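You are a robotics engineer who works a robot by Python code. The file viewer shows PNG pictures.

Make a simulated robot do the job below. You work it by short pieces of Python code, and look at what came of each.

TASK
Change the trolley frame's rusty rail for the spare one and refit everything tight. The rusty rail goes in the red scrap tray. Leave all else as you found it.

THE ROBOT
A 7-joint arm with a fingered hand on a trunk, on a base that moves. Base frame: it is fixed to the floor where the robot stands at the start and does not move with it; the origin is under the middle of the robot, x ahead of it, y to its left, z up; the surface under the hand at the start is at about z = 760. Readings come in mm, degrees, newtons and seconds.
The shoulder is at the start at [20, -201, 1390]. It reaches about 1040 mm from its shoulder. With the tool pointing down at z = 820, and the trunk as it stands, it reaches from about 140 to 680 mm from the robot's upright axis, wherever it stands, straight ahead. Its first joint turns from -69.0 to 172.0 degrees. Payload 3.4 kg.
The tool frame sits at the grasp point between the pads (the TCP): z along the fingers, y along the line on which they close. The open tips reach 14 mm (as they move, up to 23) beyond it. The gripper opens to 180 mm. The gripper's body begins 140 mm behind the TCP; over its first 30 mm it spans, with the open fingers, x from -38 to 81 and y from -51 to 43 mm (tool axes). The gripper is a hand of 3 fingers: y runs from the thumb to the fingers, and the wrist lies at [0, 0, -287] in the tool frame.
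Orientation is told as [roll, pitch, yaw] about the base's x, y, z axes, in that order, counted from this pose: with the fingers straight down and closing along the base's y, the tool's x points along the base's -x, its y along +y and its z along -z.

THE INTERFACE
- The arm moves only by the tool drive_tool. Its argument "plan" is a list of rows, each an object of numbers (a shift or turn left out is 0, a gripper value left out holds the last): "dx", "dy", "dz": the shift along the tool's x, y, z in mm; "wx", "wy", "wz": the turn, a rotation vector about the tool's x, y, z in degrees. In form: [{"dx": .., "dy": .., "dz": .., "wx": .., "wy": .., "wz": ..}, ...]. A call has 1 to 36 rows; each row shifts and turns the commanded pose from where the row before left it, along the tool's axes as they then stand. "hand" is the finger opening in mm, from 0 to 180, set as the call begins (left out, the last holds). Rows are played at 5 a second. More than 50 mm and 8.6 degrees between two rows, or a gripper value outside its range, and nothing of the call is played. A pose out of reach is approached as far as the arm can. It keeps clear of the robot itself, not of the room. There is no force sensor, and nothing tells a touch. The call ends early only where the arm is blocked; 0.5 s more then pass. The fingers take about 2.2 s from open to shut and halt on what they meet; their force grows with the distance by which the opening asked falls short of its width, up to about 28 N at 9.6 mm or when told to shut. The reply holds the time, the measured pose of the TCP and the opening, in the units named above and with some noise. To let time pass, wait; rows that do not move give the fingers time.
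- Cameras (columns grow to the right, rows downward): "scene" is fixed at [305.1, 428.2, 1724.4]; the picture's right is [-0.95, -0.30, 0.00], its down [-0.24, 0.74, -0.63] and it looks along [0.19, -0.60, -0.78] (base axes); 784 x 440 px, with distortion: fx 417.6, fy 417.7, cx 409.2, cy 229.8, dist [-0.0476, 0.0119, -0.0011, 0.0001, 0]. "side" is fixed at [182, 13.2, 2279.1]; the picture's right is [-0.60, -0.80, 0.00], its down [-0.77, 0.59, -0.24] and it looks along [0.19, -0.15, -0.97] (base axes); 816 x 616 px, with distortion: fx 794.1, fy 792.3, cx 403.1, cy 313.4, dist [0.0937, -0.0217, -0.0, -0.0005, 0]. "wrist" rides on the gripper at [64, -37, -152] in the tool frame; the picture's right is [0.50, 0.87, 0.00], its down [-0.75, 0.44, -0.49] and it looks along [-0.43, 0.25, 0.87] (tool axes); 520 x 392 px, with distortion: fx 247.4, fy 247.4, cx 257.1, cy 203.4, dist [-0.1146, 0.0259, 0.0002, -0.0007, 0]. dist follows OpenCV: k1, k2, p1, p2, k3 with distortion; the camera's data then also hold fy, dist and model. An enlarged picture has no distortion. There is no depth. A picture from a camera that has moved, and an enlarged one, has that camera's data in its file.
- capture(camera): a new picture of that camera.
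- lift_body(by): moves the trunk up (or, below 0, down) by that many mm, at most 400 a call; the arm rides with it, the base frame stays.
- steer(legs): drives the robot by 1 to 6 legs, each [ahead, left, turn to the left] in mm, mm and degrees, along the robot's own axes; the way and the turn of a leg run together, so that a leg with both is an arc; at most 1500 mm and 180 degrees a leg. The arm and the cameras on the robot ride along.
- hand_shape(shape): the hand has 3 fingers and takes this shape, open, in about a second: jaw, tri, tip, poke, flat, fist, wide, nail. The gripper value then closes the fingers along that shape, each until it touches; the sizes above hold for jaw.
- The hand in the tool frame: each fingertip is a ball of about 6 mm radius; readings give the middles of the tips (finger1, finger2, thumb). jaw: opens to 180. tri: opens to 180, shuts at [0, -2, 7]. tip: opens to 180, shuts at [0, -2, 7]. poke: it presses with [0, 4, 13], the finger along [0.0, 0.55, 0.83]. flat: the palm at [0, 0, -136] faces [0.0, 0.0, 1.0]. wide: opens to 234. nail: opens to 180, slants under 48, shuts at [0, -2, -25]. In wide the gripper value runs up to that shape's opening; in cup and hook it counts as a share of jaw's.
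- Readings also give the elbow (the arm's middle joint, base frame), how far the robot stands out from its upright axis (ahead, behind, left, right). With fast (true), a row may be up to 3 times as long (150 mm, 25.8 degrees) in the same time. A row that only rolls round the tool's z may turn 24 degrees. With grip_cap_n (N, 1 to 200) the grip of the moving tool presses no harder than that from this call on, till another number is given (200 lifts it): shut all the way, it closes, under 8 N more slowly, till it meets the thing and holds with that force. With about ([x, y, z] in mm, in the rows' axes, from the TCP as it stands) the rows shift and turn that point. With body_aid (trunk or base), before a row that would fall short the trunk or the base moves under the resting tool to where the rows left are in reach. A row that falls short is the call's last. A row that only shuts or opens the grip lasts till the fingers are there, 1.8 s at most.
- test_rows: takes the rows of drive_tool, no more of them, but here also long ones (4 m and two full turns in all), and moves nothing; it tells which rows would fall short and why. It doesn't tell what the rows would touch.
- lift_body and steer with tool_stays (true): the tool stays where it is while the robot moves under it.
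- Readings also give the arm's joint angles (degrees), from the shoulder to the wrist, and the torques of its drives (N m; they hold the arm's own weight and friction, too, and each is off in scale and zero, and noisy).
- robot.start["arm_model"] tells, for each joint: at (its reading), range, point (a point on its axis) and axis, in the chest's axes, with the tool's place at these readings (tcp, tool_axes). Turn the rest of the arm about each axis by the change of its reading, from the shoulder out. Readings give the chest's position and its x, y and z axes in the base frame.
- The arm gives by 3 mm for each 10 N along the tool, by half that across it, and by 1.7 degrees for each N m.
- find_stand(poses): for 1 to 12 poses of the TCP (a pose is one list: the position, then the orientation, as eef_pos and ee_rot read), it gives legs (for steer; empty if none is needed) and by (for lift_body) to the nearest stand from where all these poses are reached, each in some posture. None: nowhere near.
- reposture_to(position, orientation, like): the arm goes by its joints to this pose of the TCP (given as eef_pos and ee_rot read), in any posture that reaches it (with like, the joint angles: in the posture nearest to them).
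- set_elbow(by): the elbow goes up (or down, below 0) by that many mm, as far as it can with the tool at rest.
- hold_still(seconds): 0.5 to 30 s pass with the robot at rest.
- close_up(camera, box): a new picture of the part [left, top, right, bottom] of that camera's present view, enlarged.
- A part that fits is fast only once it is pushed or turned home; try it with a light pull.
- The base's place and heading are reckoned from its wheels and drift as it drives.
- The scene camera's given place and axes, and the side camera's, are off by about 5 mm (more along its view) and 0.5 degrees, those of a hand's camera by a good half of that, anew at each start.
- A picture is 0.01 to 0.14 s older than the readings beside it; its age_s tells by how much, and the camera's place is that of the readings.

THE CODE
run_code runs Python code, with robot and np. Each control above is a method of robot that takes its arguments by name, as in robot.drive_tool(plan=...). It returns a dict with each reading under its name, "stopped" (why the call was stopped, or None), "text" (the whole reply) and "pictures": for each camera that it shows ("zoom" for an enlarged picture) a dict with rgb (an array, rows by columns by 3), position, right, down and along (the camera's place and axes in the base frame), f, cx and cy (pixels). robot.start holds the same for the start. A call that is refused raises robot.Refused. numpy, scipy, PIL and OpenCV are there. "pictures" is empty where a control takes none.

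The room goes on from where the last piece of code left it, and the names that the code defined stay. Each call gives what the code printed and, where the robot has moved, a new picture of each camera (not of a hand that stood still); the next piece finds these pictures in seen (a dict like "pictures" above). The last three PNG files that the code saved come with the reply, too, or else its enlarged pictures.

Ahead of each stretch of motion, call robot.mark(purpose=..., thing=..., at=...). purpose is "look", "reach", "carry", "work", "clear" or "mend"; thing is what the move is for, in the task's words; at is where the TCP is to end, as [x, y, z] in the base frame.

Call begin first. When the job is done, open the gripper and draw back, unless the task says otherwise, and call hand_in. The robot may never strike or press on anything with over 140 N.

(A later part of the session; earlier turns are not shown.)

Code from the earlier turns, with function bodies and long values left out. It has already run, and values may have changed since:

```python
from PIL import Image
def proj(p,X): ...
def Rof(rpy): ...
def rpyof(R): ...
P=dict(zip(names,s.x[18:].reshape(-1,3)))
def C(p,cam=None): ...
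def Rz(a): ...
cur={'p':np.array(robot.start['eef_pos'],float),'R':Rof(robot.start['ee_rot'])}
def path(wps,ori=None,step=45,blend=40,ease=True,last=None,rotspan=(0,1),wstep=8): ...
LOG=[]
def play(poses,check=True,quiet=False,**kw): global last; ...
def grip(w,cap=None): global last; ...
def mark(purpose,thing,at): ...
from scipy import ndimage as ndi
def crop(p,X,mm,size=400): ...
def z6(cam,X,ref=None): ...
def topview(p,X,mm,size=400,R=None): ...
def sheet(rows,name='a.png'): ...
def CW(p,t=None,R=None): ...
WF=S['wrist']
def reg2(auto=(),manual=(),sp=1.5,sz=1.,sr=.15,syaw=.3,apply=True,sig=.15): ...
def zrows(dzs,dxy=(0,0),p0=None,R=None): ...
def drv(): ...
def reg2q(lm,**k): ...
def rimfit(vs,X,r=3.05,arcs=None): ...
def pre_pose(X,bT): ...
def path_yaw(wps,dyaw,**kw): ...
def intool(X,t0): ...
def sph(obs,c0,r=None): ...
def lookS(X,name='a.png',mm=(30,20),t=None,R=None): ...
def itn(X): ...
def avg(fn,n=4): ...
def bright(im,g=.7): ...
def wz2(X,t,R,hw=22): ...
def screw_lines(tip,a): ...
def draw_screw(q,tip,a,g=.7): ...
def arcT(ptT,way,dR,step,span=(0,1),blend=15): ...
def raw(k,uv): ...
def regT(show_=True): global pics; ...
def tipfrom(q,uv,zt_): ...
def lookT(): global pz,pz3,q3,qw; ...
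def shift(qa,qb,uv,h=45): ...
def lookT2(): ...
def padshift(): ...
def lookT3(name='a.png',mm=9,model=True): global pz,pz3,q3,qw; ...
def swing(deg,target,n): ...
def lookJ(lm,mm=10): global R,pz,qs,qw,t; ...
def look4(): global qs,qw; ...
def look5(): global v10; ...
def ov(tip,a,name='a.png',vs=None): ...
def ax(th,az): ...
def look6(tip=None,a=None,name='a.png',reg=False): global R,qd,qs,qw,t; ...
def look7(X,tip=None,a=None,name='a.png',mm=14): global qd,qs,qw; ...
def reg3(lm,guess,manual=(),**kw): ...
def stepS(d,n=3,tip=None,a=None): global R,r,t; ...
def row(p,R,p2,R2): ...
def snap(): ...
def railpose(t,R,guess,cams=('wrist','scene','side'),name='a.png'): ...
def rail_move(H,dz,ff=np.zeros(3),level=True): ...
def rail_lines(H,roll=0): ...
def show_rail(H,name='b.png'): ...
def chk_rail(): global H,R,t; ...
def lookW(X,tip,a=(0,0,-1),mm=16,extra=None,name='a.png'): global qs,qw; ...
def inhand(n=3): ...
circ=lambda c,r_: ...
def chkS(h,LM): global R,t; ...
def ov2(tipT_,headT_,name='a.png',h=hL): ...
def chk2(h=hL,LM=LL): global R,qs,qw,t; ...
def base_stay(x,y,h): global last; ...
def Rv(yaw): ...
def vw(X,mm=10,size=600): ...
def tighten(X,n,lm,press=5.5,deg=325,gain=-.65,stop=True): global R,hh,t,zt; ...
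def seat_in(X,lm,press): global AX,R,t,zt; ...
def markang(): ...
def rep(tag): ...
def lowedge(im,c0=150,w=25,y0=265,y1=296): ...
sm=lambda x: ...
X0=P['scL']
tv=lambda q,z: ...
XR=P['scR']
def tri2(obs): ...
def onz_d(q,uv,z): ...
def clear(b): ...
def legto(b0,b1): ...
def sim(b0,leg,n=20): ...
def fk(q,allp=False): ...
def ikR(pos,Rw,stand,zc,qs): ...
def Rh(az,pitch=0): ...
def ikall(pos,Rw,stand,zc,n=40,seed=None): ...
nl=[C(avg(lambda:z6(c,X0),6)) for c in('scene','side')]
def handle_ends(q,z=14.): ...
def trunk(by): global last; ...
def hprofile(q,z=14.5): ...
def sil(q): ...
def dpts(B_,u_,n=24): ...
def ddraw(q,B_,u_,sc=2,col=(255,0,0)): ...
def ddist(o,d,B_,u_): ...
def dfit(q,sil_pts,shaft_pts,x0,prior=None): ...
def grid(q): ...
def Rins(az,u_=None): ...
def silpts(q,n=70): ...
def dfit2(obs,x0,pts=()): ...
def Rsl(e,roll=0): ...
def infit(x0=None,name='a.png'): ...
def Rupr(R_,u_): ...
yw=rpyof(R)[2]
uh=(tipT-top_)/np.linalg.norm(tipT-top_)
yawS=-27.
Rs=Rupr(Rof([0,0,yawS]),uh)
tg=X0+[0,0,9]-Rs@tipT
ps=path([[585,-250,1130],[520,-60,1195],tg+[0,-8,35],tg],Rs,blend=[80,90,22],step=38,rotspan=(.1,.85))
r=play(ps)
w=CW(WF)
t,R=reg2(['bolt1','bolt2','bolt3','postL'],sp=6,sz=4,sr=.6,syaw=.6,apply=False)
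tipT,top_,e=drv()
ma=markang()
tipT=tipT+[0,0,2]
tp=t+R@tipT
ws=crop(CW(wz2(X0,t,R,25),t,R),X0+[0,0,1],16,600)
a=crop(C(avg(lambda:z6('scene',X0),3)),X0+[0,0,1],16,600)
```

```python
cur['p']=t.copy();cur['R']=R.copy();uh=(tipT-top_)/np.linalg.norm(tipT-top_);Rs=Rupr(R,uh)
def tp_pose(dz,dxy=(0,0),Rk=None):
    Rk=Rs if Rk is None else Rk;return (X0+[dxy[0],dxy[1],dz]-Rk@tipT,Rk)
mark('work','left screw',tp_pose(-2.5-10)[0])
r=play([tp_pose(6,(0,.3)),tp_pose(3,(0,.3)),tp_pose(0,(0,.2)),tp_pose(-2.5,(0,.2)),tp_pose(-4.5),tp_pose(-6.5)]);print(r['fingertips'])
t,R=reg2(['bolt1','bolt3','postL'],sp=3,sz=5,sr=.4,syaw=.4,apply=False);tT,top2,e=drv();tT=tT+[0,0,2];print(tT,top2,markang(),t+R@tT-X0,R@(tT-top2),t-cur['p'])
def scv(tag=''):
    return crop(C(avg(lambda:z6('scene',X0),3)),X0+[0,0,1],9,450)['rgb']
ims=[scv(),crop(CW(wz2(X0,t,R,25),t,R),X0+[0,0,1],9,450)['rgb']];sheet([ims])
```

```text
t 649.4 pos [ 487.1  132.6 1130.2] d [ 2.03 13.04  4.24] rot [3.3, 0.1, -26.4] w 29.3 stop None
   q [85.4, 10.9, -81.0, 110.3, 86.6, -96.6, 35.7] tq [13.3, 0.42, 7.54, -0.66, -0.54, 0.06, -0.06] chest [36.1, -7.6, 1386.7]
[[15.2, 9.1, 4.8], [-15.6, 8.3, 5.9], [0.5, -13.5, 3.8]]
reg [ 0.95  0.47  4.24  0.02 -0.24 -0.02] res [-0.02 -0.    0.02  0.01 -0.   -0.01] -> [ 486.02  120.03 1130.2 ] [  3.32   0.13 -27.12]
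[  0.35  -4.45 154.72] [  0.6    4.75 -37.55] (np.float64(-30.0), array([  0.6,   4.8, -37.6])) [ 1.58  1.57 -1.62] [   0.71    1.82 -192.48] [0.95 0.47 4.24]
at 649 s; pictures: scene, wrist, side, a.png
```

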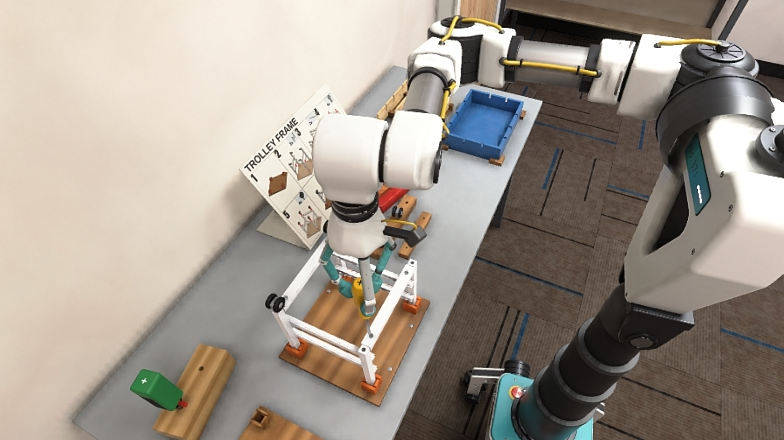

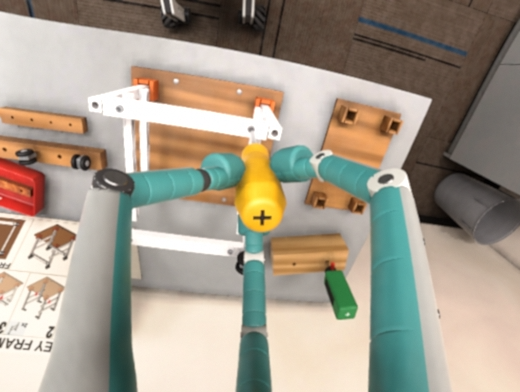

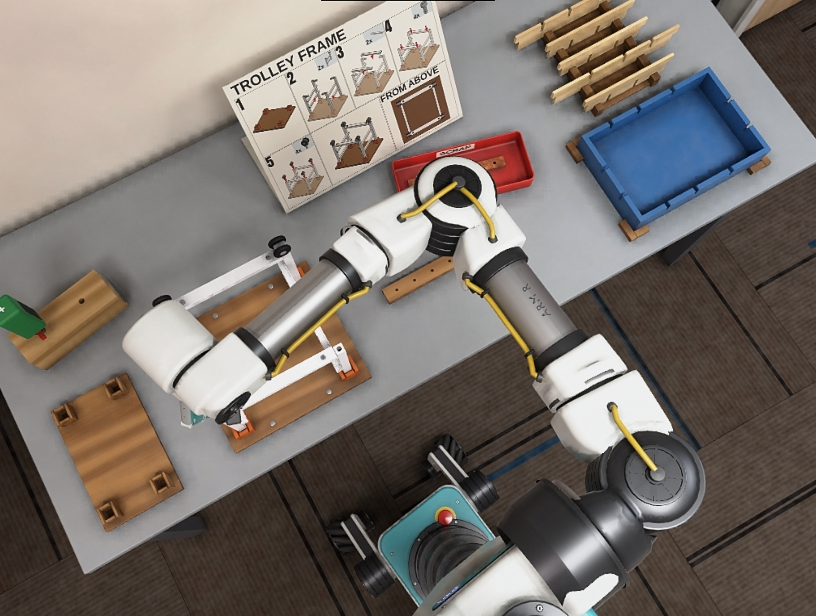

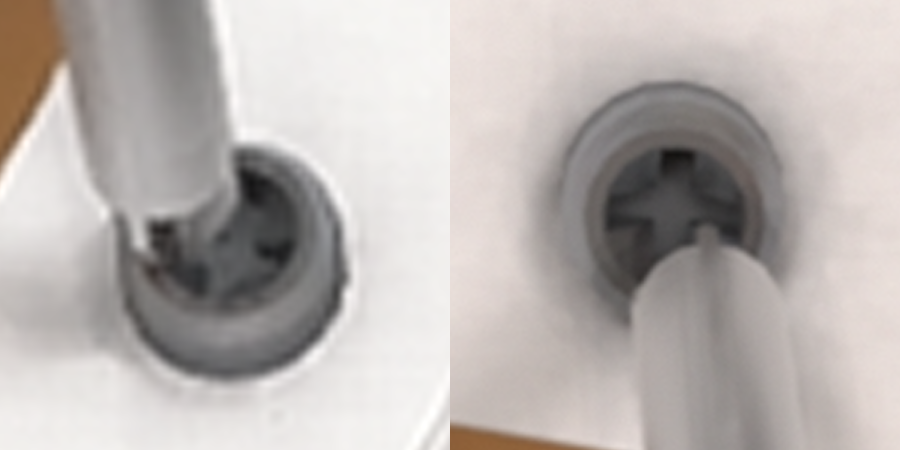

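```python
r=play([tp_pose(-2,(-.6,-.5)),tp_pose(0,(-2,-1.5)),tp_pose(-1,(-2,-1.5)),tp_pose(-3.5,(-1.8,-1.4)),tp_pose(-6.5,(-1.5,-1.2))]);print(r['fingertips'])
t,R=reg2(['bolt1','bolt3','postL'],sp=3,sz=5,sr=.4,syaw=.4,apply=False);tT,top2,e=drv();tT=tT+[0,0,2];print(tT,top2,markang(),t+R@tT-X0,R@(tT-top2),t-cur['p'])
ims=[scv(),crop(CW(wz2(X0,t,R,25),t,R),X0+[0,0,1],9,450)['rgb']];sheet([ims])
```

```text
t 650.6 pos [ 484.6  131.4 1128.3] d [ 1.03 13.04  2.34] rot [3.0, 0.3, -26.4] w 29.3 stop None
   q [85.2, 11.1, -81.0, 110.8, 86.5, -96.7, 36.0] tq [14.64, 0.18, 9.15, 0.12, -0.92, 0.05, -0.06] chest [36.6, -7.4, 1386.6]
[[16.2, 8.1, 4.2], [-15.6, 8.3, 5.9], [0.5, -13.5, 3.8]]
reg [ 0.78  0.42  2.2  -0.08 -0.07 -0.01] res [-0. -0.  0.  0.  0.  0.] -> [ 484.35  118.78 1128.16] [  3.16   0.23 -27.11]
[ -0.07  -3.94 154.4 ] [  1.24   4.19 -37.87] (np.float64(-30.7), array([  1.3,   4.2, -38. ])) [ 0.06  0.29 -3.32] [   1.58    1.95 -192.43] [0.78 0.42 2.2 ]
at 651 s; pictures: scene, wrist, side, a.png
```

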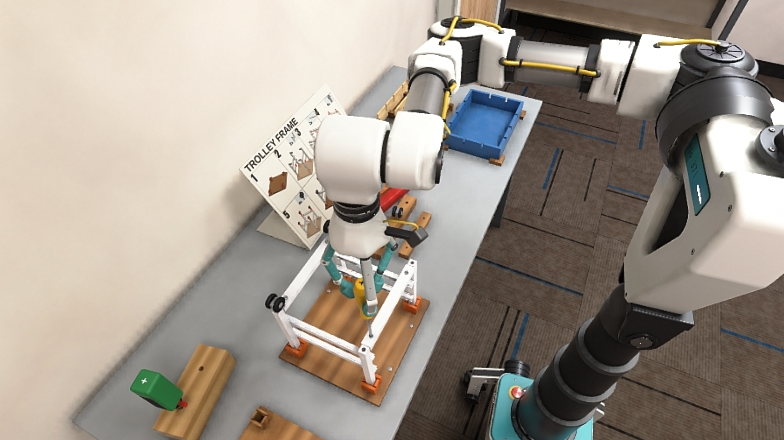

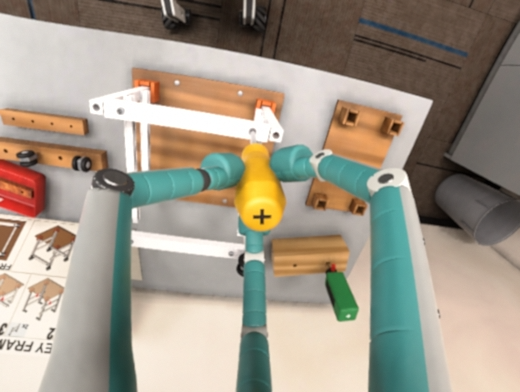

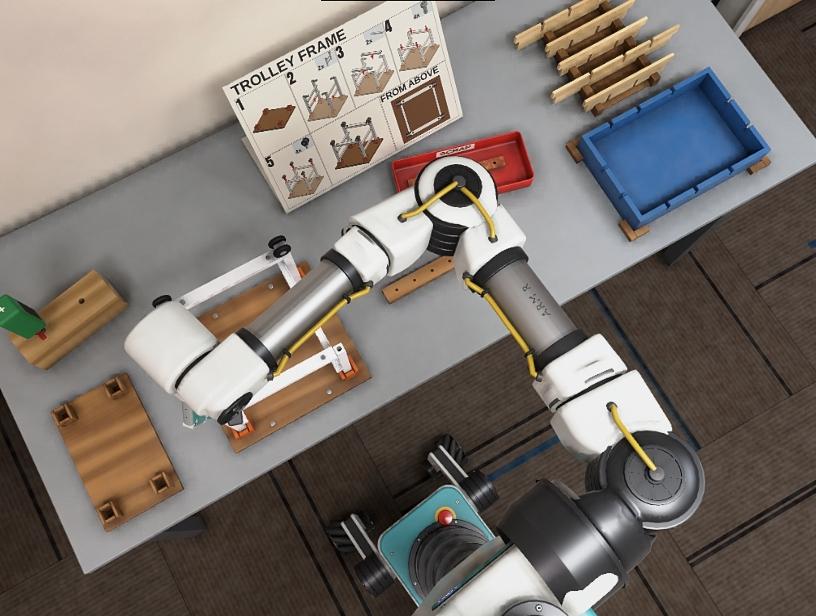

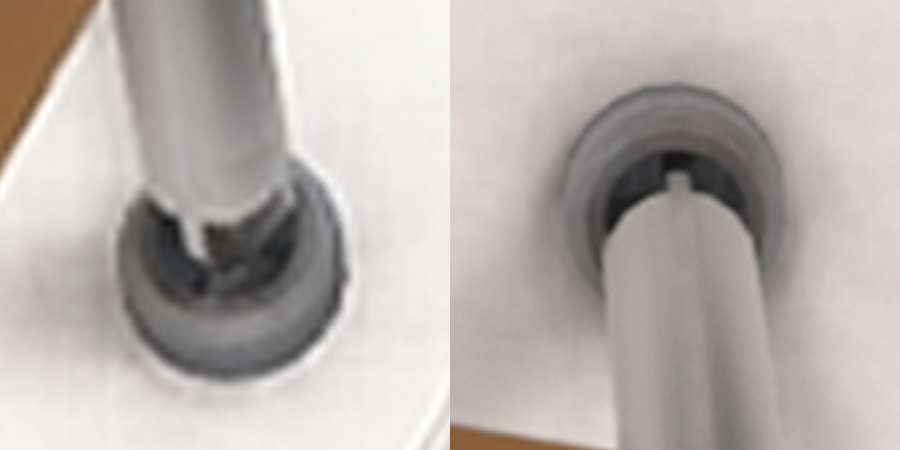

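```python
off_=np.array([-.8,-.3]);mark('work','left screw',tp_pose(-14.3,off_)[0])
ps=[tp_pose(-9,(-1.2,-.8)),tp_pose(-12,off_),tp_pose(-14.3,off_)]+[tp_pose(-14.3,off_,Rz(-a_)@Rs) for a_ in(3,8,13,18,22)]
r=play(ps);print(r['fingertips'])
def state2():
    global t,R
    t,R=reg2(['bolt1','bolt3','postL'],sp=3,sz=12,sr=.6,syaw=.6,apply=False);tT,top2,e=drv();tT=tT+[0,0,2];ma=markang()[0];print(tT,top2,'mark',ma,'world',round((180+rpyof(R)[2]-ma+45)%90-45,1),t+R@tT-X0,R@(tT-top2),t-cur['p'])
    w_=CW(avg(lambda:wz2(X0,t,R,25),3),t,R);s_=C(avg(lambda:z6('scene',X0),4));return [crop(s_,X0+[0,0,1],9,450)['rgb'],crop(w_,X0+[0,0,1],9,450)['rgb'],topview(w_,X0,6,450),topview(s_,X0,6,450)]
im2=state2();sheet([im2])
```

```text
t 652.6 pos [ 485.1  132.6 1127. ] d [ 1.99 12.8   8.84] rot [3.5, 0.0, -47.9] w 30.2 stop None
   q [84.6, 10.4, -81.6, 110.8, 84.6, -97.1, 57.9] tq [9.22, 0.93, 2.97, -0.5, 0.65, -0.19, 0.02] chest [33.6, -7.0, 1389.9]
[[15.7, 9.1, 4.9], [-16.0, 9.6, 4.7], [0.4, -13.1, 3.2]]
reg [ 1.68  0.38  8.37 -0.05 -0.45  0.51] res [-0.    0.01  0.   -0.01  0.   -0.  ] -> [ 484.8   120.18 1126.53] [  3.49  -0.   -48.59]
[  1.13  -6.59 153.9 ] [  0.25   6.04 -38.37] mark -30.8 world -17.8 [ 0.29  0.08 -4.58] [  -1.25    0.07 -192.68] [1.68 0.38 8.37]
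at 653 s; pictures: scene, wrist, side, a.png
```

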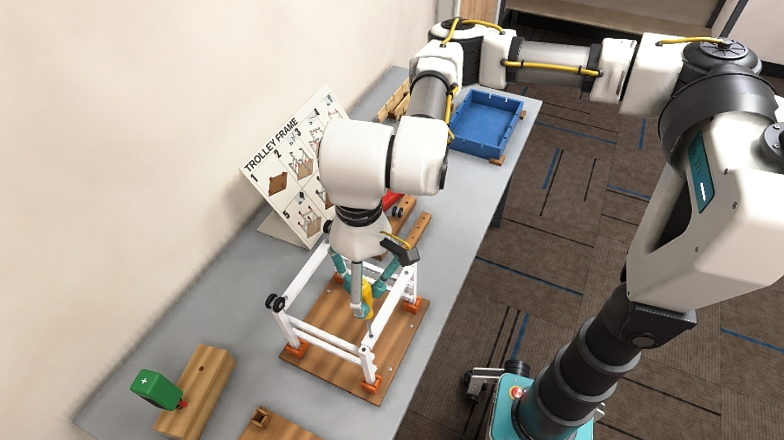

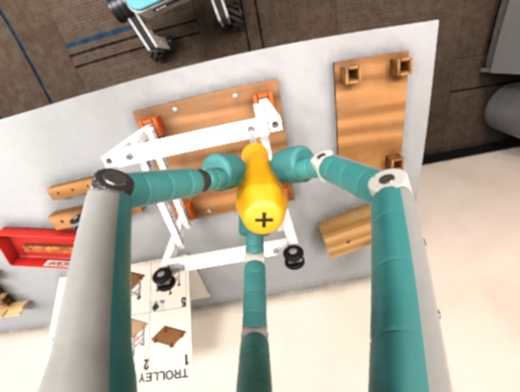

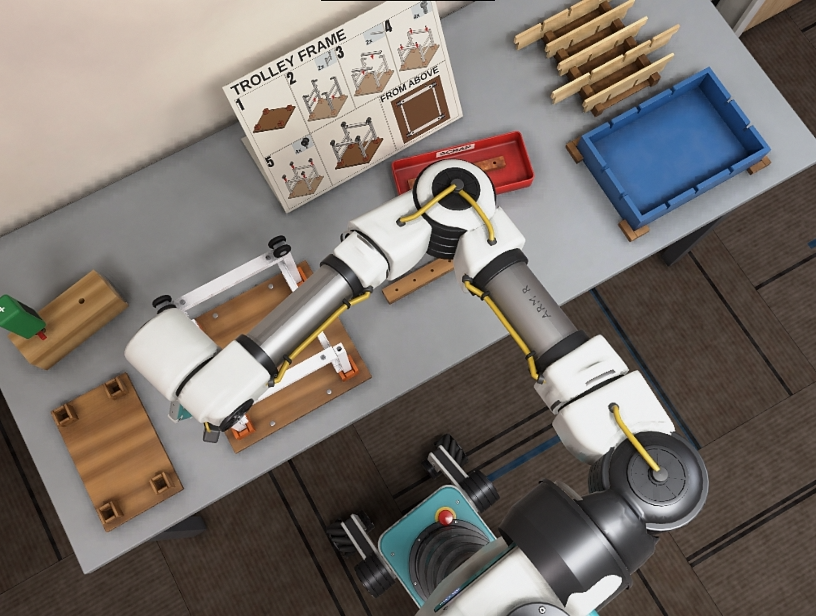

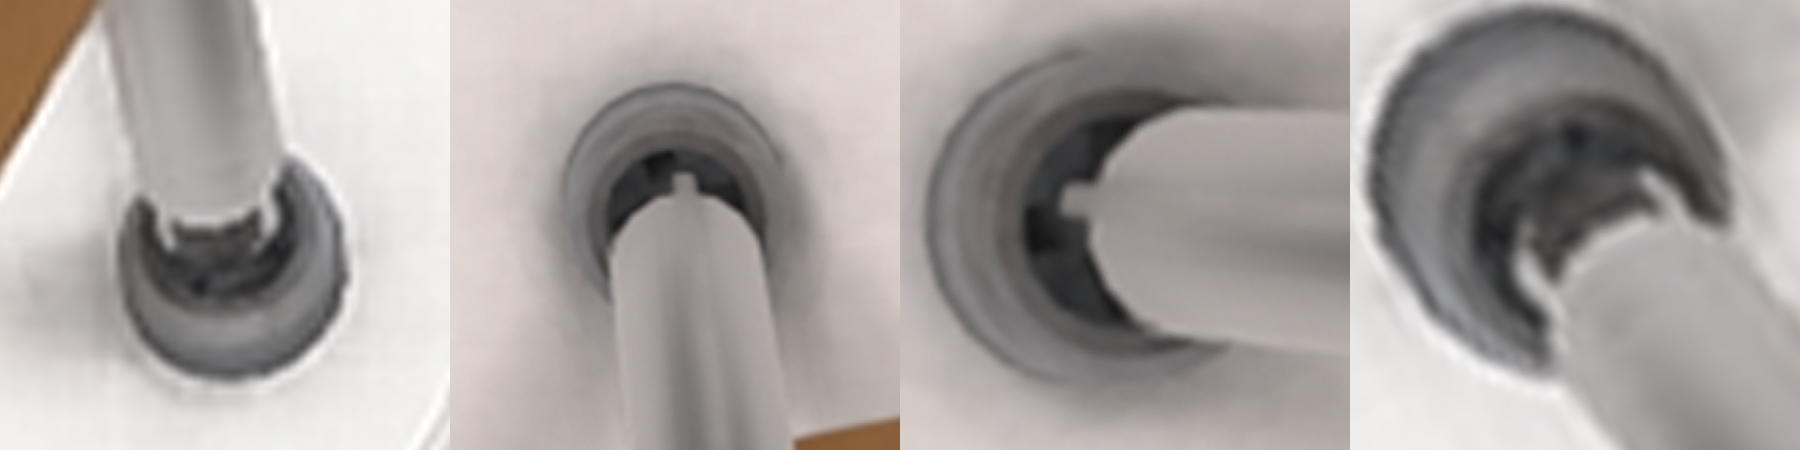

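```python
r=play([tp_pose(-14.3,off_,Rz(-a_)@Rs) for a_ in(25,30,35,38)]);print(r['fingertips'])
im3=state2();sheet([im3,im2])
```

```text
t 654.0 pos [ 483.5  133.1 1127. ] d [ 1.06 12.66  8.84] rot [3.5, 0.0, -64.4] w 30.2 stop None
   q [84.2, 9.7, -81.4, 111.0, 83.8, -98.3, 75.0] tq [9.85, -0.38, 2.46, -1.1, 0.78, -0.23, 0.01] chest [33.5, -6.8, 1389.9]
[[15.7, 9.1, 4.9], [-16.0, 9.6, 4.7], [0.4, -13.1, 3.2]]
reg [ 0.65  0.41  8.02 -0.14 -0.52  0.17] res [-0.01  0.01  0.01  0.   -0.   -0.01] -> [ 483.09  120.85 1126.18] [  3.6   -0.01 -64.93]
[  8.18  -1.45 153.76] [  0.59   5.84 -38.51] mark -31.3 world -33.6 [ 1.21  8.91 -4.47] [   1.15    8.88 -192.35] [0.65 0.41 8.02]
at 654 s; pictures: scene, wrist, side, a.png
```

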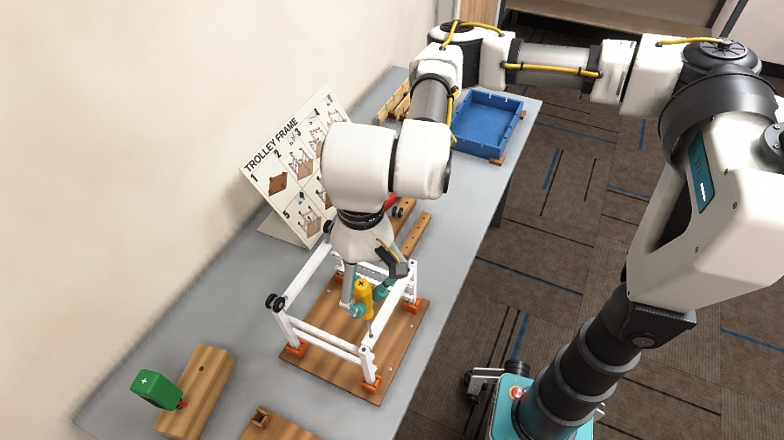

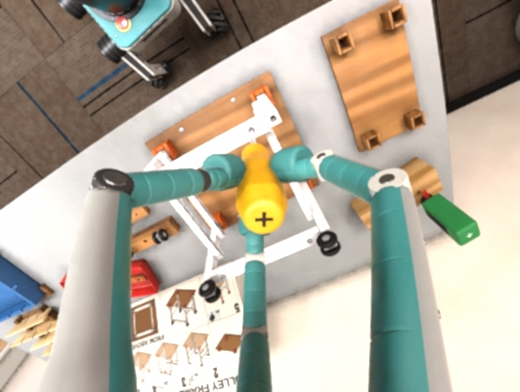

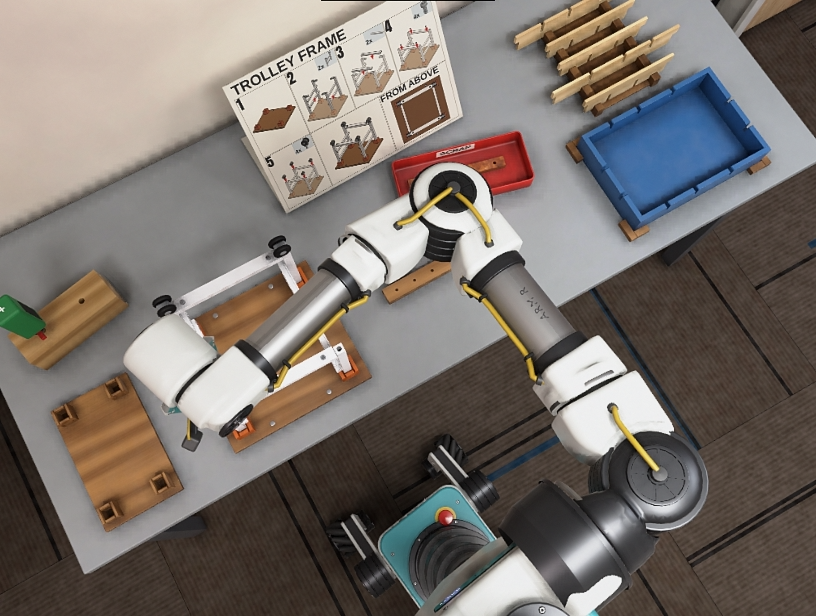

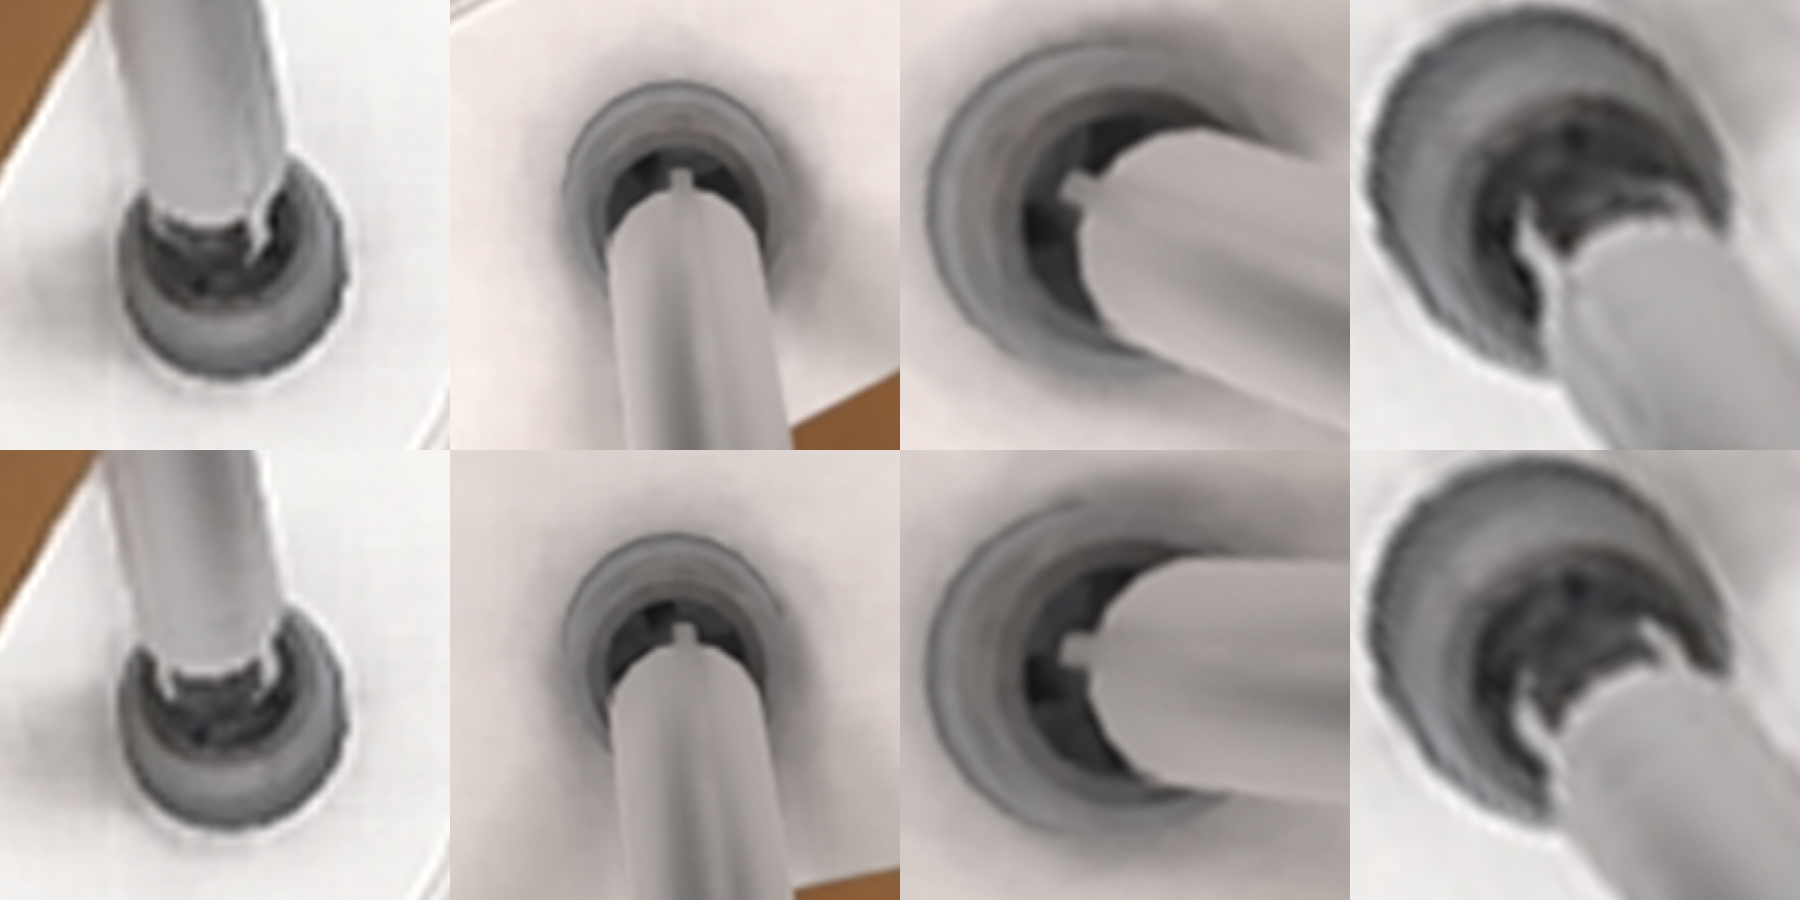

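```python
off_=np.array([-.6,-.3])
angs=[41,47,55,63,71,79,87,95,103,111,118,123,126]
r=play([tp_pose(-15.3,off_,Rz(-a_)@Rs) for a_ in angs]);print(r['fingertips'])
w=CW(WF);lm=[k for k in('bolt1','bolt2','bolt3','postL','postR') if 20<proj(w,P[k])[0]<500 and 15<proj(w,P[k])[1]<160];print(lm)
t,R=reg2(lm,sp=3,sz=12,sr=.6,syaw=.6,apply=False);print(markang(),drv())
w_=CW(avg(lambda:wz2(X0,t,R,25),3),t,R);s_=C(avg(lambda:z6('scene',X0),4));im4=[crop(s_,X0+[0,0,1],9,450)['rgb'],crop(w_,X0+[0,0,1],9,450)['rgb'],topview(w_,X0,6,450),topview(s_,X0,6,450)];sheet([im4,im3])
```

```text
t 657.1 pos [ 484.2  139.  1126.8] d [ 1.08 13.95  9.64] rot [3.4, 1.0, -152.1] w 30.7 stop None
   q [86.6, 6.1, -82.9, 106.5, 86.6, -100.5, 162.5] tq [9.33, 0.92, 3.58, -1.14, 0.59, 0.21, 0.02] chest [35.1, -6.1, 1386.6]
[[15.7, 9.1, 4.9], [-15.0, 9.0, 4.7], [0.4, -13.1, 3.2]]
['bolt2', 'bolt3', 'postL']
bad bolt3 1.67
reg [ 1.22  0.7  10.03  0.14 -0.56  0.46] res [ 0. -0. -0.  0.] -> [ 484.34  125.76 1127.19] [   3.32    0.9  -152.64]
(np.float64(-31.6), array([  1.9,   5.7, -39.3])) (array([ -2.26,  -5.37, 150.85]), array([  1.97,   5.62, -39.42]), 0.055605970376637615)
at 657 s; pictures: scene, wrist, side, a.png
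```

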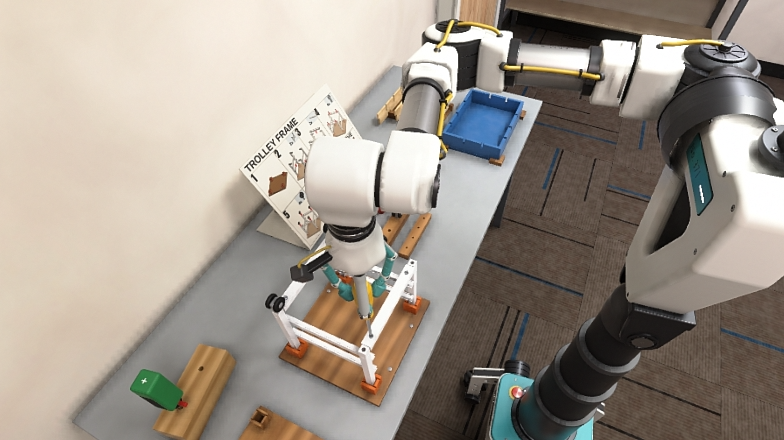

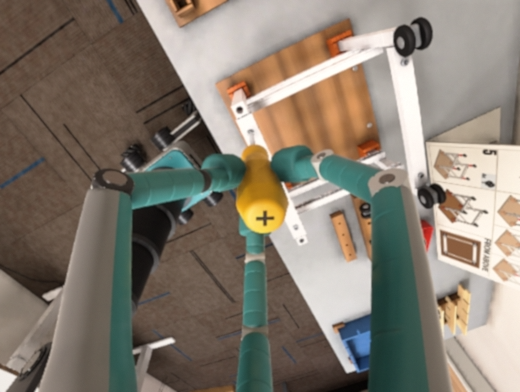

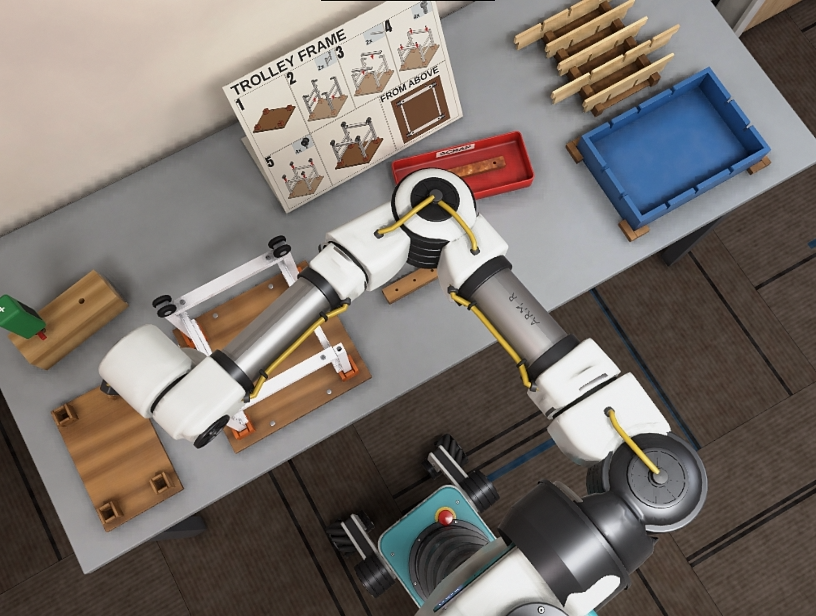

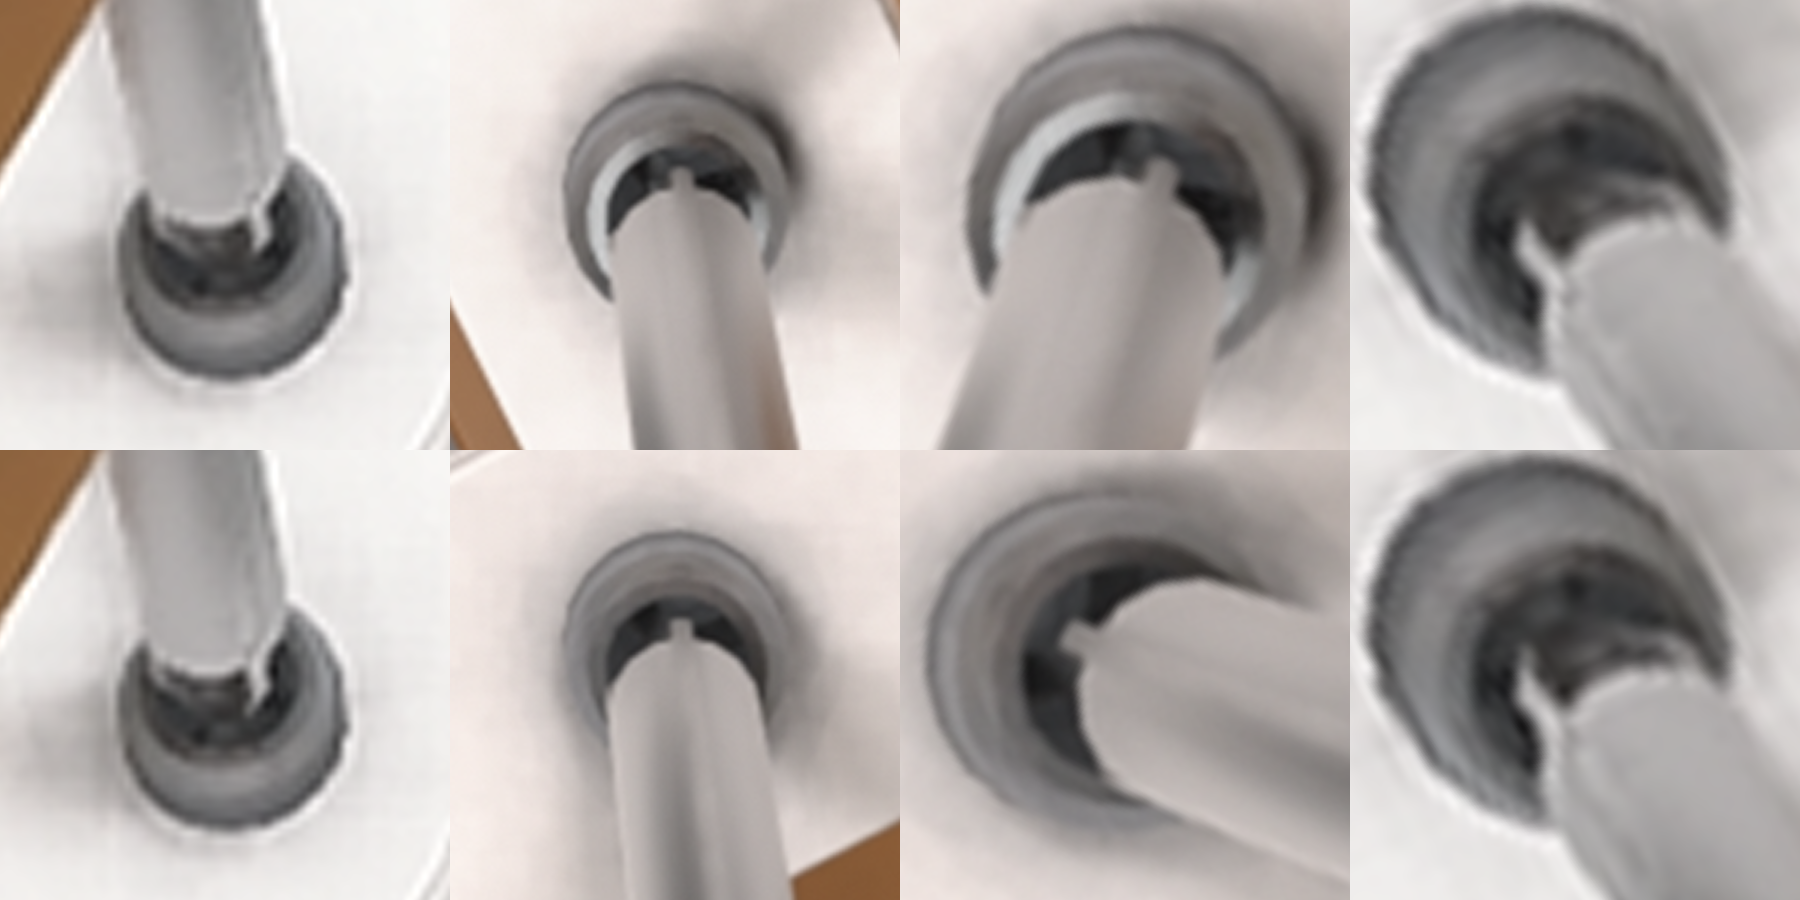

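```python
def edgepos(im):
    g=im.astype(float).mean(2);out=[]
    for a_ in np.radians(np.arange(20,161,7)):
        rr=np.arange(95,150,.25);v=ndi.map_coordinates(g,[262+rr*np.sin(a_),232+rr*np.cos(a_)],order=1);k=np.gradient(ndi.gaussian_filter1d(v,6));j=k.argmax();sl=slice(max(j-12,0),j+13);out.append((rr[sl]*k[sl]).sum()/k[sl].sum())
    A=np.c_[np.cos(np.radians(np.arange(20,161,7))),np.sin(np.radians(np.arange(20,161,7)))];return np.array(out),A
e0,A=edgepos(ims[0])
for n_,im in(('22',im2[0]),('38',im3[0]),('126',im4[0])):
    e_,_=edgepos(im);print(n_,'shift px (right,down)',np.linalg.lstsq(A,e_-e0,rcond=None)[0].round(2),' a quarter turn would be 2.1 down')
```

```text
22 shift px (right,down) [0.29 0.21]  a quarter turn would be 2.1 down
38 shift px (right,down) [0.26 0.24]  a quarter turn would be 2.1 down
126 shift px (right,down) [0.18 0.2 ]  a quarter turn would be 2.1 down
at 657 s; pictures: none, as the robot has not moved
```

```python
import os,glob
im=Image.open('pics/2713_zoom.png');print(im.info.keys());print(str(im.info)[:700])
```

```text
dict_keys([])
{}
at 657 s; pictures: none, as the robot has not moved
```

```python
print([f for f in os.listdir('pics') if f.startswith(('2713','2714'))])
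import collections;print(collections.Counter(os.path.splitext(f)[1] for f in os.listdir('pics')))
```

```text
['2714_zoom.json', '2713_zoom.png', '2713_zoom.json', '2714_zoom.png']
Counter({'.json': 3040, '.png': 3040})
at 657 s; pictures: none, as the robot has not moved
```

```python
import json
print(open('pics/2713_zoom.json').read()[:600])
def loadp(n):
    d=json.load(open(f'pics/{n}_zoom.json'));d={k:(np.array(v,float) if isinstance(v,list) else v) for k,v in d.items()};d['rgb']=np.array(Image.open(f'pics/{n}_zoom.png').convert('RGB'));return d
res={'R':[],'L':[]}
for f in sorted(glob.glob('pics/*_zoom.json'),key=lambda s:int(os.path.basename(s).split('_')[0])):
    n=int(os.path.basename(f).split('_')[0]);d=json.load(open(f))
    if n<2300 or abs(d['position'][2]-1724.4)>1: continue
    d={k:(np.array(v,float) if isinstance(v,list) else v) for k,v in d.items()};d['cam']='scene'
    for k in 'RL':
        c=proj(C(d),P['sc'+k])
        if np.linalg.norm(c-[392,220])<25: res[k].append(n)
print(res)
```

```text
{"position": [558.2, 145.2, 1277.6], "right": [0.2582, -0.9661, 0.0009], "down": [-0.8391, -0.2238, 0.4959], "along": [-0.4788, -0.1287, -0.8684], "f": 1482.0, "cx": 272.6, "cy": 122.6, "age_s": 0.032}
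{'R': [2345, 2346, 2347, 2353, 2354, 2355, 2356, 2369, 2376, 2377, 2378, 2398, 2413, 2428, 2443, 2450, 2451, 2452, 2472, 2479, 2480, 2481, 2501, 2505, 2509, 2513, 2517, 2521, 2525, 2527, 2528, 2529, 2530, 2531, 2532, 2533, 2534, 2535, 2536, 2537, 2538, 2539, 2540, 2554, 2555, 2556, 2561, 2565, 2566, 2567, 2568, 2654, 2655, 2656, 2657, 2789, 2790, 2791, 2792, 2793, 2914, 2915, 2916, 2917, 2918, 2919], 'L': [2586, 2587, 2588, 2594, 2595, 2596, 2597, 2611, 2625, 2631, 2632, 2633, 2645, 2646, 2647, 2648, 2658, 2659, 2660, 2674, 2688, 2702, 2703, 2704, 2705, 2729, 2730, 2731, 2732, 2755, 2756, 2757, 2758, 2772, 2773, 2774, 2775, 2785, 2786, 2787, 2788, 2805, 2806, 2807, 2808, 2816, 2817, 2818, 2819, 2827, 2828, 2829, 2830, 2841, 2842, 2843, 2849, 2850, 2851, 2902, 2903, 2904, 2905, 2906, 2907, 3116, 3117, 3118, 3128, 3129, 3130, 3141, 3142, 3143, 3157, 3158, 3159, 3160, 3173, 3174, 3175, 3176, 3189, 3190, 3191, 3192]}
at 657 s; pictures: none, as the robot has not moved
```

```python
def tvn(ns,X,z):
    ps=[loadp(n) for n in ns];p=ps[0];p['rgb']=np.mean([q['rgb'].astype(float) for q in ps],0).round().astype(np.uint8);p['cam']='scene';return bright(topview(C(p),np.r_[X[:2],z],5,240),.7)
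rowR=[tvn([2353,2354,2355,2356],XR,981.2)]+[tvn(ns,XR,981.2-.62*(i+1)) for i,ns in enumerate([[2369],[2398],[2413],[2428],[2443],[2472]])]+[tvn([2914,2915,2916],XR,977.1)]
rowL=[tvn([2594,2595,2596,2597],X0,981.2)]+[tvn(ns,X0,981.2-.62*(i+1)) for i,ns in enumerate([[2611],[2645,2646,2647],[2674],[2688],[2703,2704,2705],[2730,2731,2732]])]+[tvn([2902,2903,2904],X0,977.1)]
sheet([rowR,rowL])
```

```text
at 657 s; pictures: a.png
```

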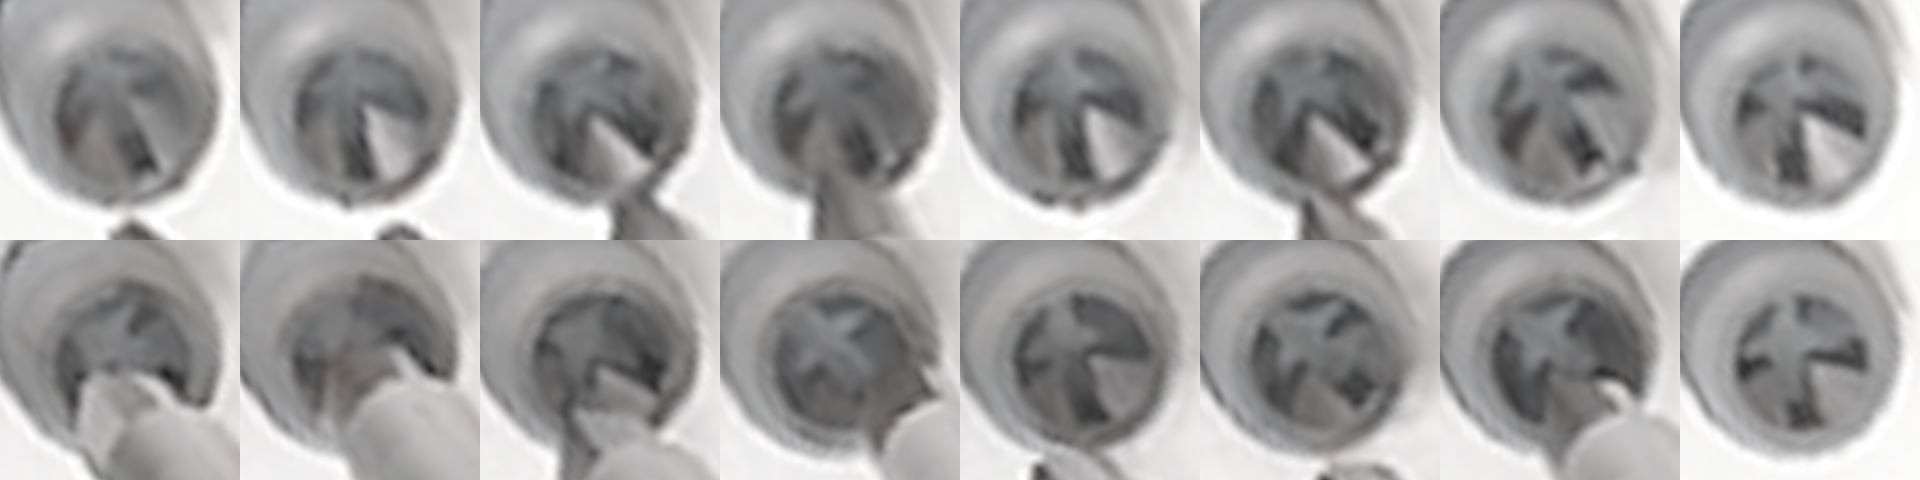

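```python
p0=cur['p'].copy();Rst=Rupr(Rof([0,0,-27.7]),uh);mid=np.array([600,185,1188.])
mark('carry','the yellow screwdriver to its stand',mid)
up=[(p0+[0,0,z],cur['R']) for z in(4,10,18,30)];sv=dict(cur);cur['p']=up[-1][0]
ps=up+path([p0+[8,4,66],mid],Rst,blend=30,step=30,wstep=8.3,rotspan=(.05,1));cur.update(sv)
r=play(ps);print(r['fingertips'])
tipT,top_,e=drv();print(tipT,top_,e,markang())
n2=[C(avg(lambda:z6(c,X0),6)) for c in('scene','side')];sheet([[topview(q,X0,7,400) for q in(n2[0],nl[0],n2[1],nl[1])]])
```

```text
t 662.1 pos [ 600.4  199.5 1188.7] d [ 0.4 14.5  0.7] rot [3.2, 0.0, -26.7] w 30.1 stop None
   q [92.8, -4.0, -80.2, 76.0, 89.3, -97.0, 17.4] tq [18.37, 1.65, 10.11, -0.04, -1.19, 0.07, -0.07] chest [37.9, -3.7, 1389.8]
[[15.7, 9.1, 4.9], [-14.7, 8.9, 6.5], [0.4, -13.1, 3.2]]
[ -2.55   4.89 152.9 ] [  1.27   6.14 -37.37] 0.7240434039084089 (np.float64(-31.9), array([  1.2,   6.2, -37.4]))
at 662 s; pictures: scene, wrist, side, a.png
```

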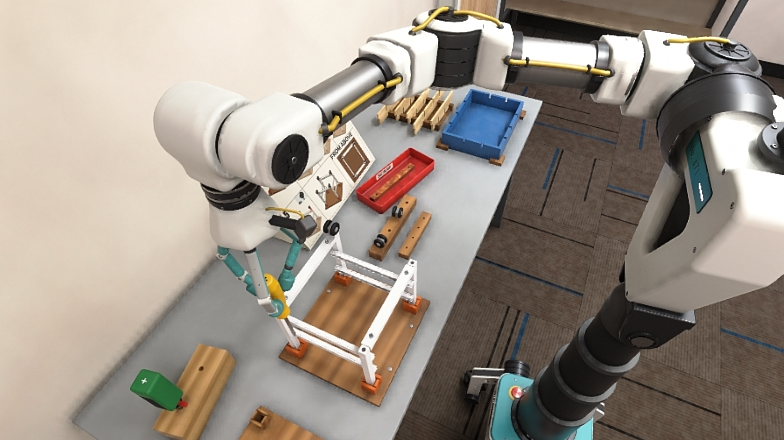

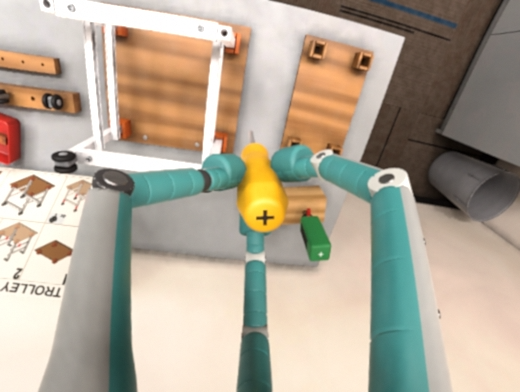

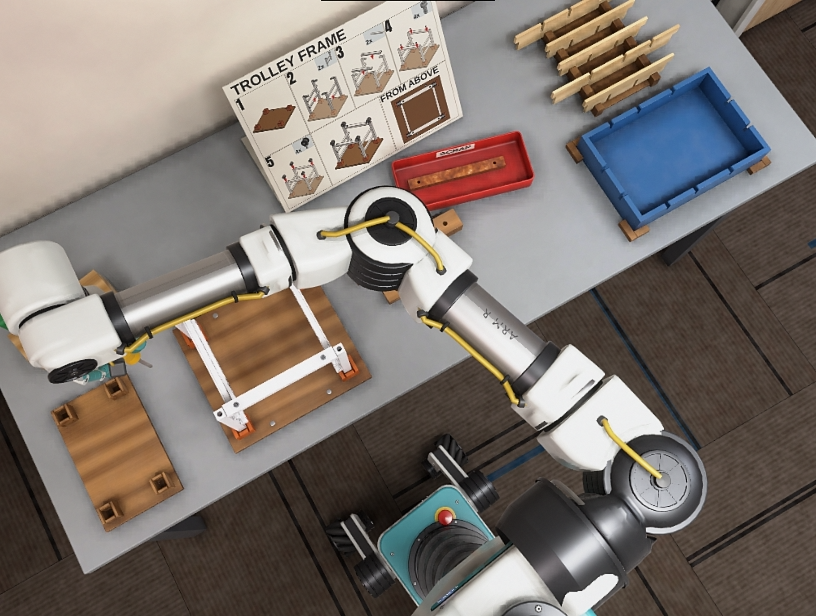

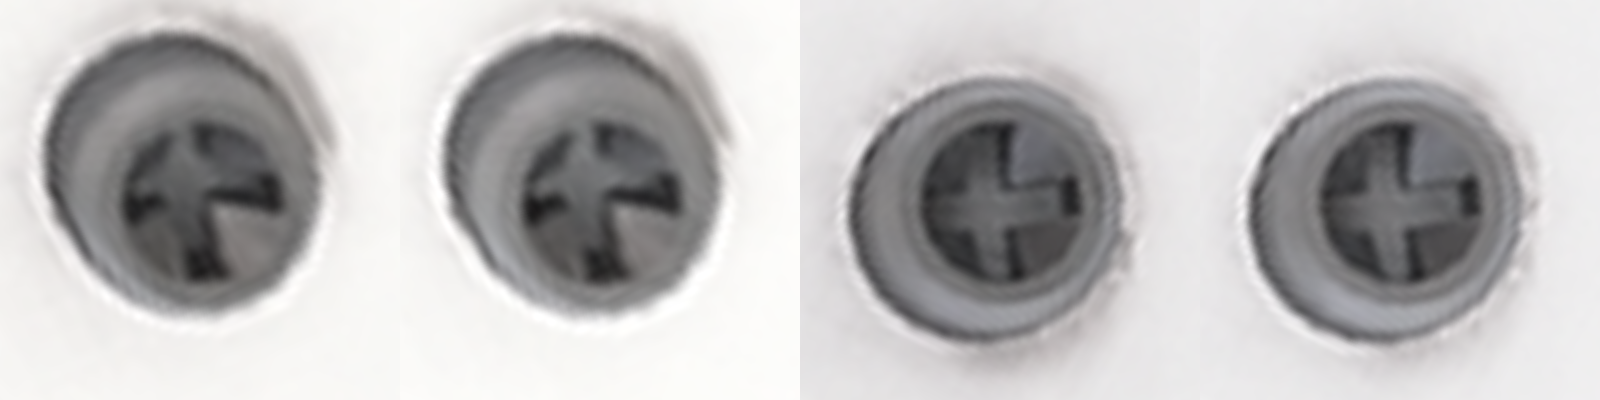

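```python
for l in LOG:
    if 69<l['time']<101 or 489<l['time']<501 or 648<l['time']<658: print(l['time'],l['eef_pos'],l['joint torques'],l['joint angles'][6])
```

```text
69.6 [487.9, 121.4, 1126.5] [14.41, -0.83, 8.48, -0.61, -0.46, -0.09, -0.01] 168.5
71.8 [489.2, 122.6, 1126.9] [13.76, 0.05, 8.16, -0.04, -0.71, -0.01, -0.06] 108.6
72.4 [488.2, 123.3, 1126.3] [12.85, 0.61, 7.02, -0.12, -0.49, 0.05, 0.01] 108.6
74.8 [488.5, 123.0, 1125.9] [12.59, -0.71, 6.67, -0.6, -0.05, -0.07, -0.02] 48.7
77.1 [488.6, 123.1, 1125.8] [12.65, -0.95, 7.04, -0.74, -0.22, -0.06, -0.03] -11.4
78.5 [488.5, 123.2, 1125.8] [12.53, 0.34, 7.3, -0.18, -0.33, 0.02, -0.07] -20.5
79.9 [487.0, 122.1, 1124.7] [9.09, 0.78, 2.76, -0.29, 0.55, -0.01, 0.02] -20.5
81.8 [486.9, 122.1, 1124.7] [10.66, -0.14, 3.31, -0.47, 0.18, -0.3, -0.06] -65.4
83.7 [486.9, 121.7, 1124.6] [9.42, 0.59, 3.06, -0.42, 0.45, 0.19, -0.06] -161.2
88.1 [486.0, 121.7, 1131.8] [16.49, 0.79, 10.71, -0.51, -1.16, 0.03, 0.01] 168.7
89.7 [488.8, 123.2, 1126.0] [14.81, -0.65, 9.04, -1.0, -0.65, 0.16, -0.05] 168.4
95.8 [487.4, 122.2, 1123.7] [10.44, 0.59, 4.62, -0.25, 0.14, 0.21, -0.05] -161.4
100.3 [487.0, 122.0, 1128.1] [16.04, -0.67, 10.98, -0.85, -1.01, 0.07, 0.01] 168.5
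489.8 [467.5, -32.5, 1127.3] [14.29, 1.1, 9.8, -0.28, -1.19, 0.05, -0.07] -155.0
492.2 [466.6, -30.8, 1122.3] [7.77, 0.48, 2.29, -1.14, 0.66, -0.09, 0.01] -85.3
493.2 [466.5, -31.4, 1122.3] [7.59, 0.73, 2.47, -1.08, 0.64, -0.15, 0.01] -45.7
494.2 [466.1, -31.3, 1122.3] [8.48, 2.01, 2.17, -0.74, 0.74, -0.03, 0.0] -5.5
495.2 [466.8, -30.0, 1122.2] [7.6, 1.22, 2.37, -0.78, 0.74, -0.19, 0.03] 34.4
496.2 [467.1, -30.3, 1122.1] [8.22, 0.4, 1.95, -0.97, 0.93, 0.04, 0.0] 74.5
497.4 [466.9, -30.1, 1122.0] [8.64, 0.52, 2.42, -0.64, 0.86, -0.26, 0.03] 114.8
498.4 [467.2, -32.0, 1121.2] [8.34, 1.38, 3.17, -0.15, 0.66, -0.12, 0.02] 154.2
499.6 [467.0, -31.4, 1131.8] [14.85, 0.02, 10.3, -0.72, -1.02, -0.12, -0.06] 154.9
649.4 [487.1, 132.6, 1130.2] [13.3, 0.42, 7.54, -0.66, -0.54, 0.06, -0.06] 35.7
650.6 [484.6, 131.4, 1128.3] [14.64, 0.18, 9.15, 0.12, -0.92, 0.05, -0.06] 36.0
652.6 [485.1, 132.6, 1127.0] [9.22, 0.93, 2.97, -0.5, 0.65, -0.19, 0.02] 57.9
654.0 [483.5, 133.1, 1127.0] [9.85, -0.38, 2.46, -1.1, 0.78, -0.23, 0.01] 75.0
657.1 [484.2, 139.0, 1126.8] [9.33, 0.92, 3.58, -1.14, 0.59, 0.21, 0.02] 162.5
at 662 s; pictures: none, as the robot has not moved
```

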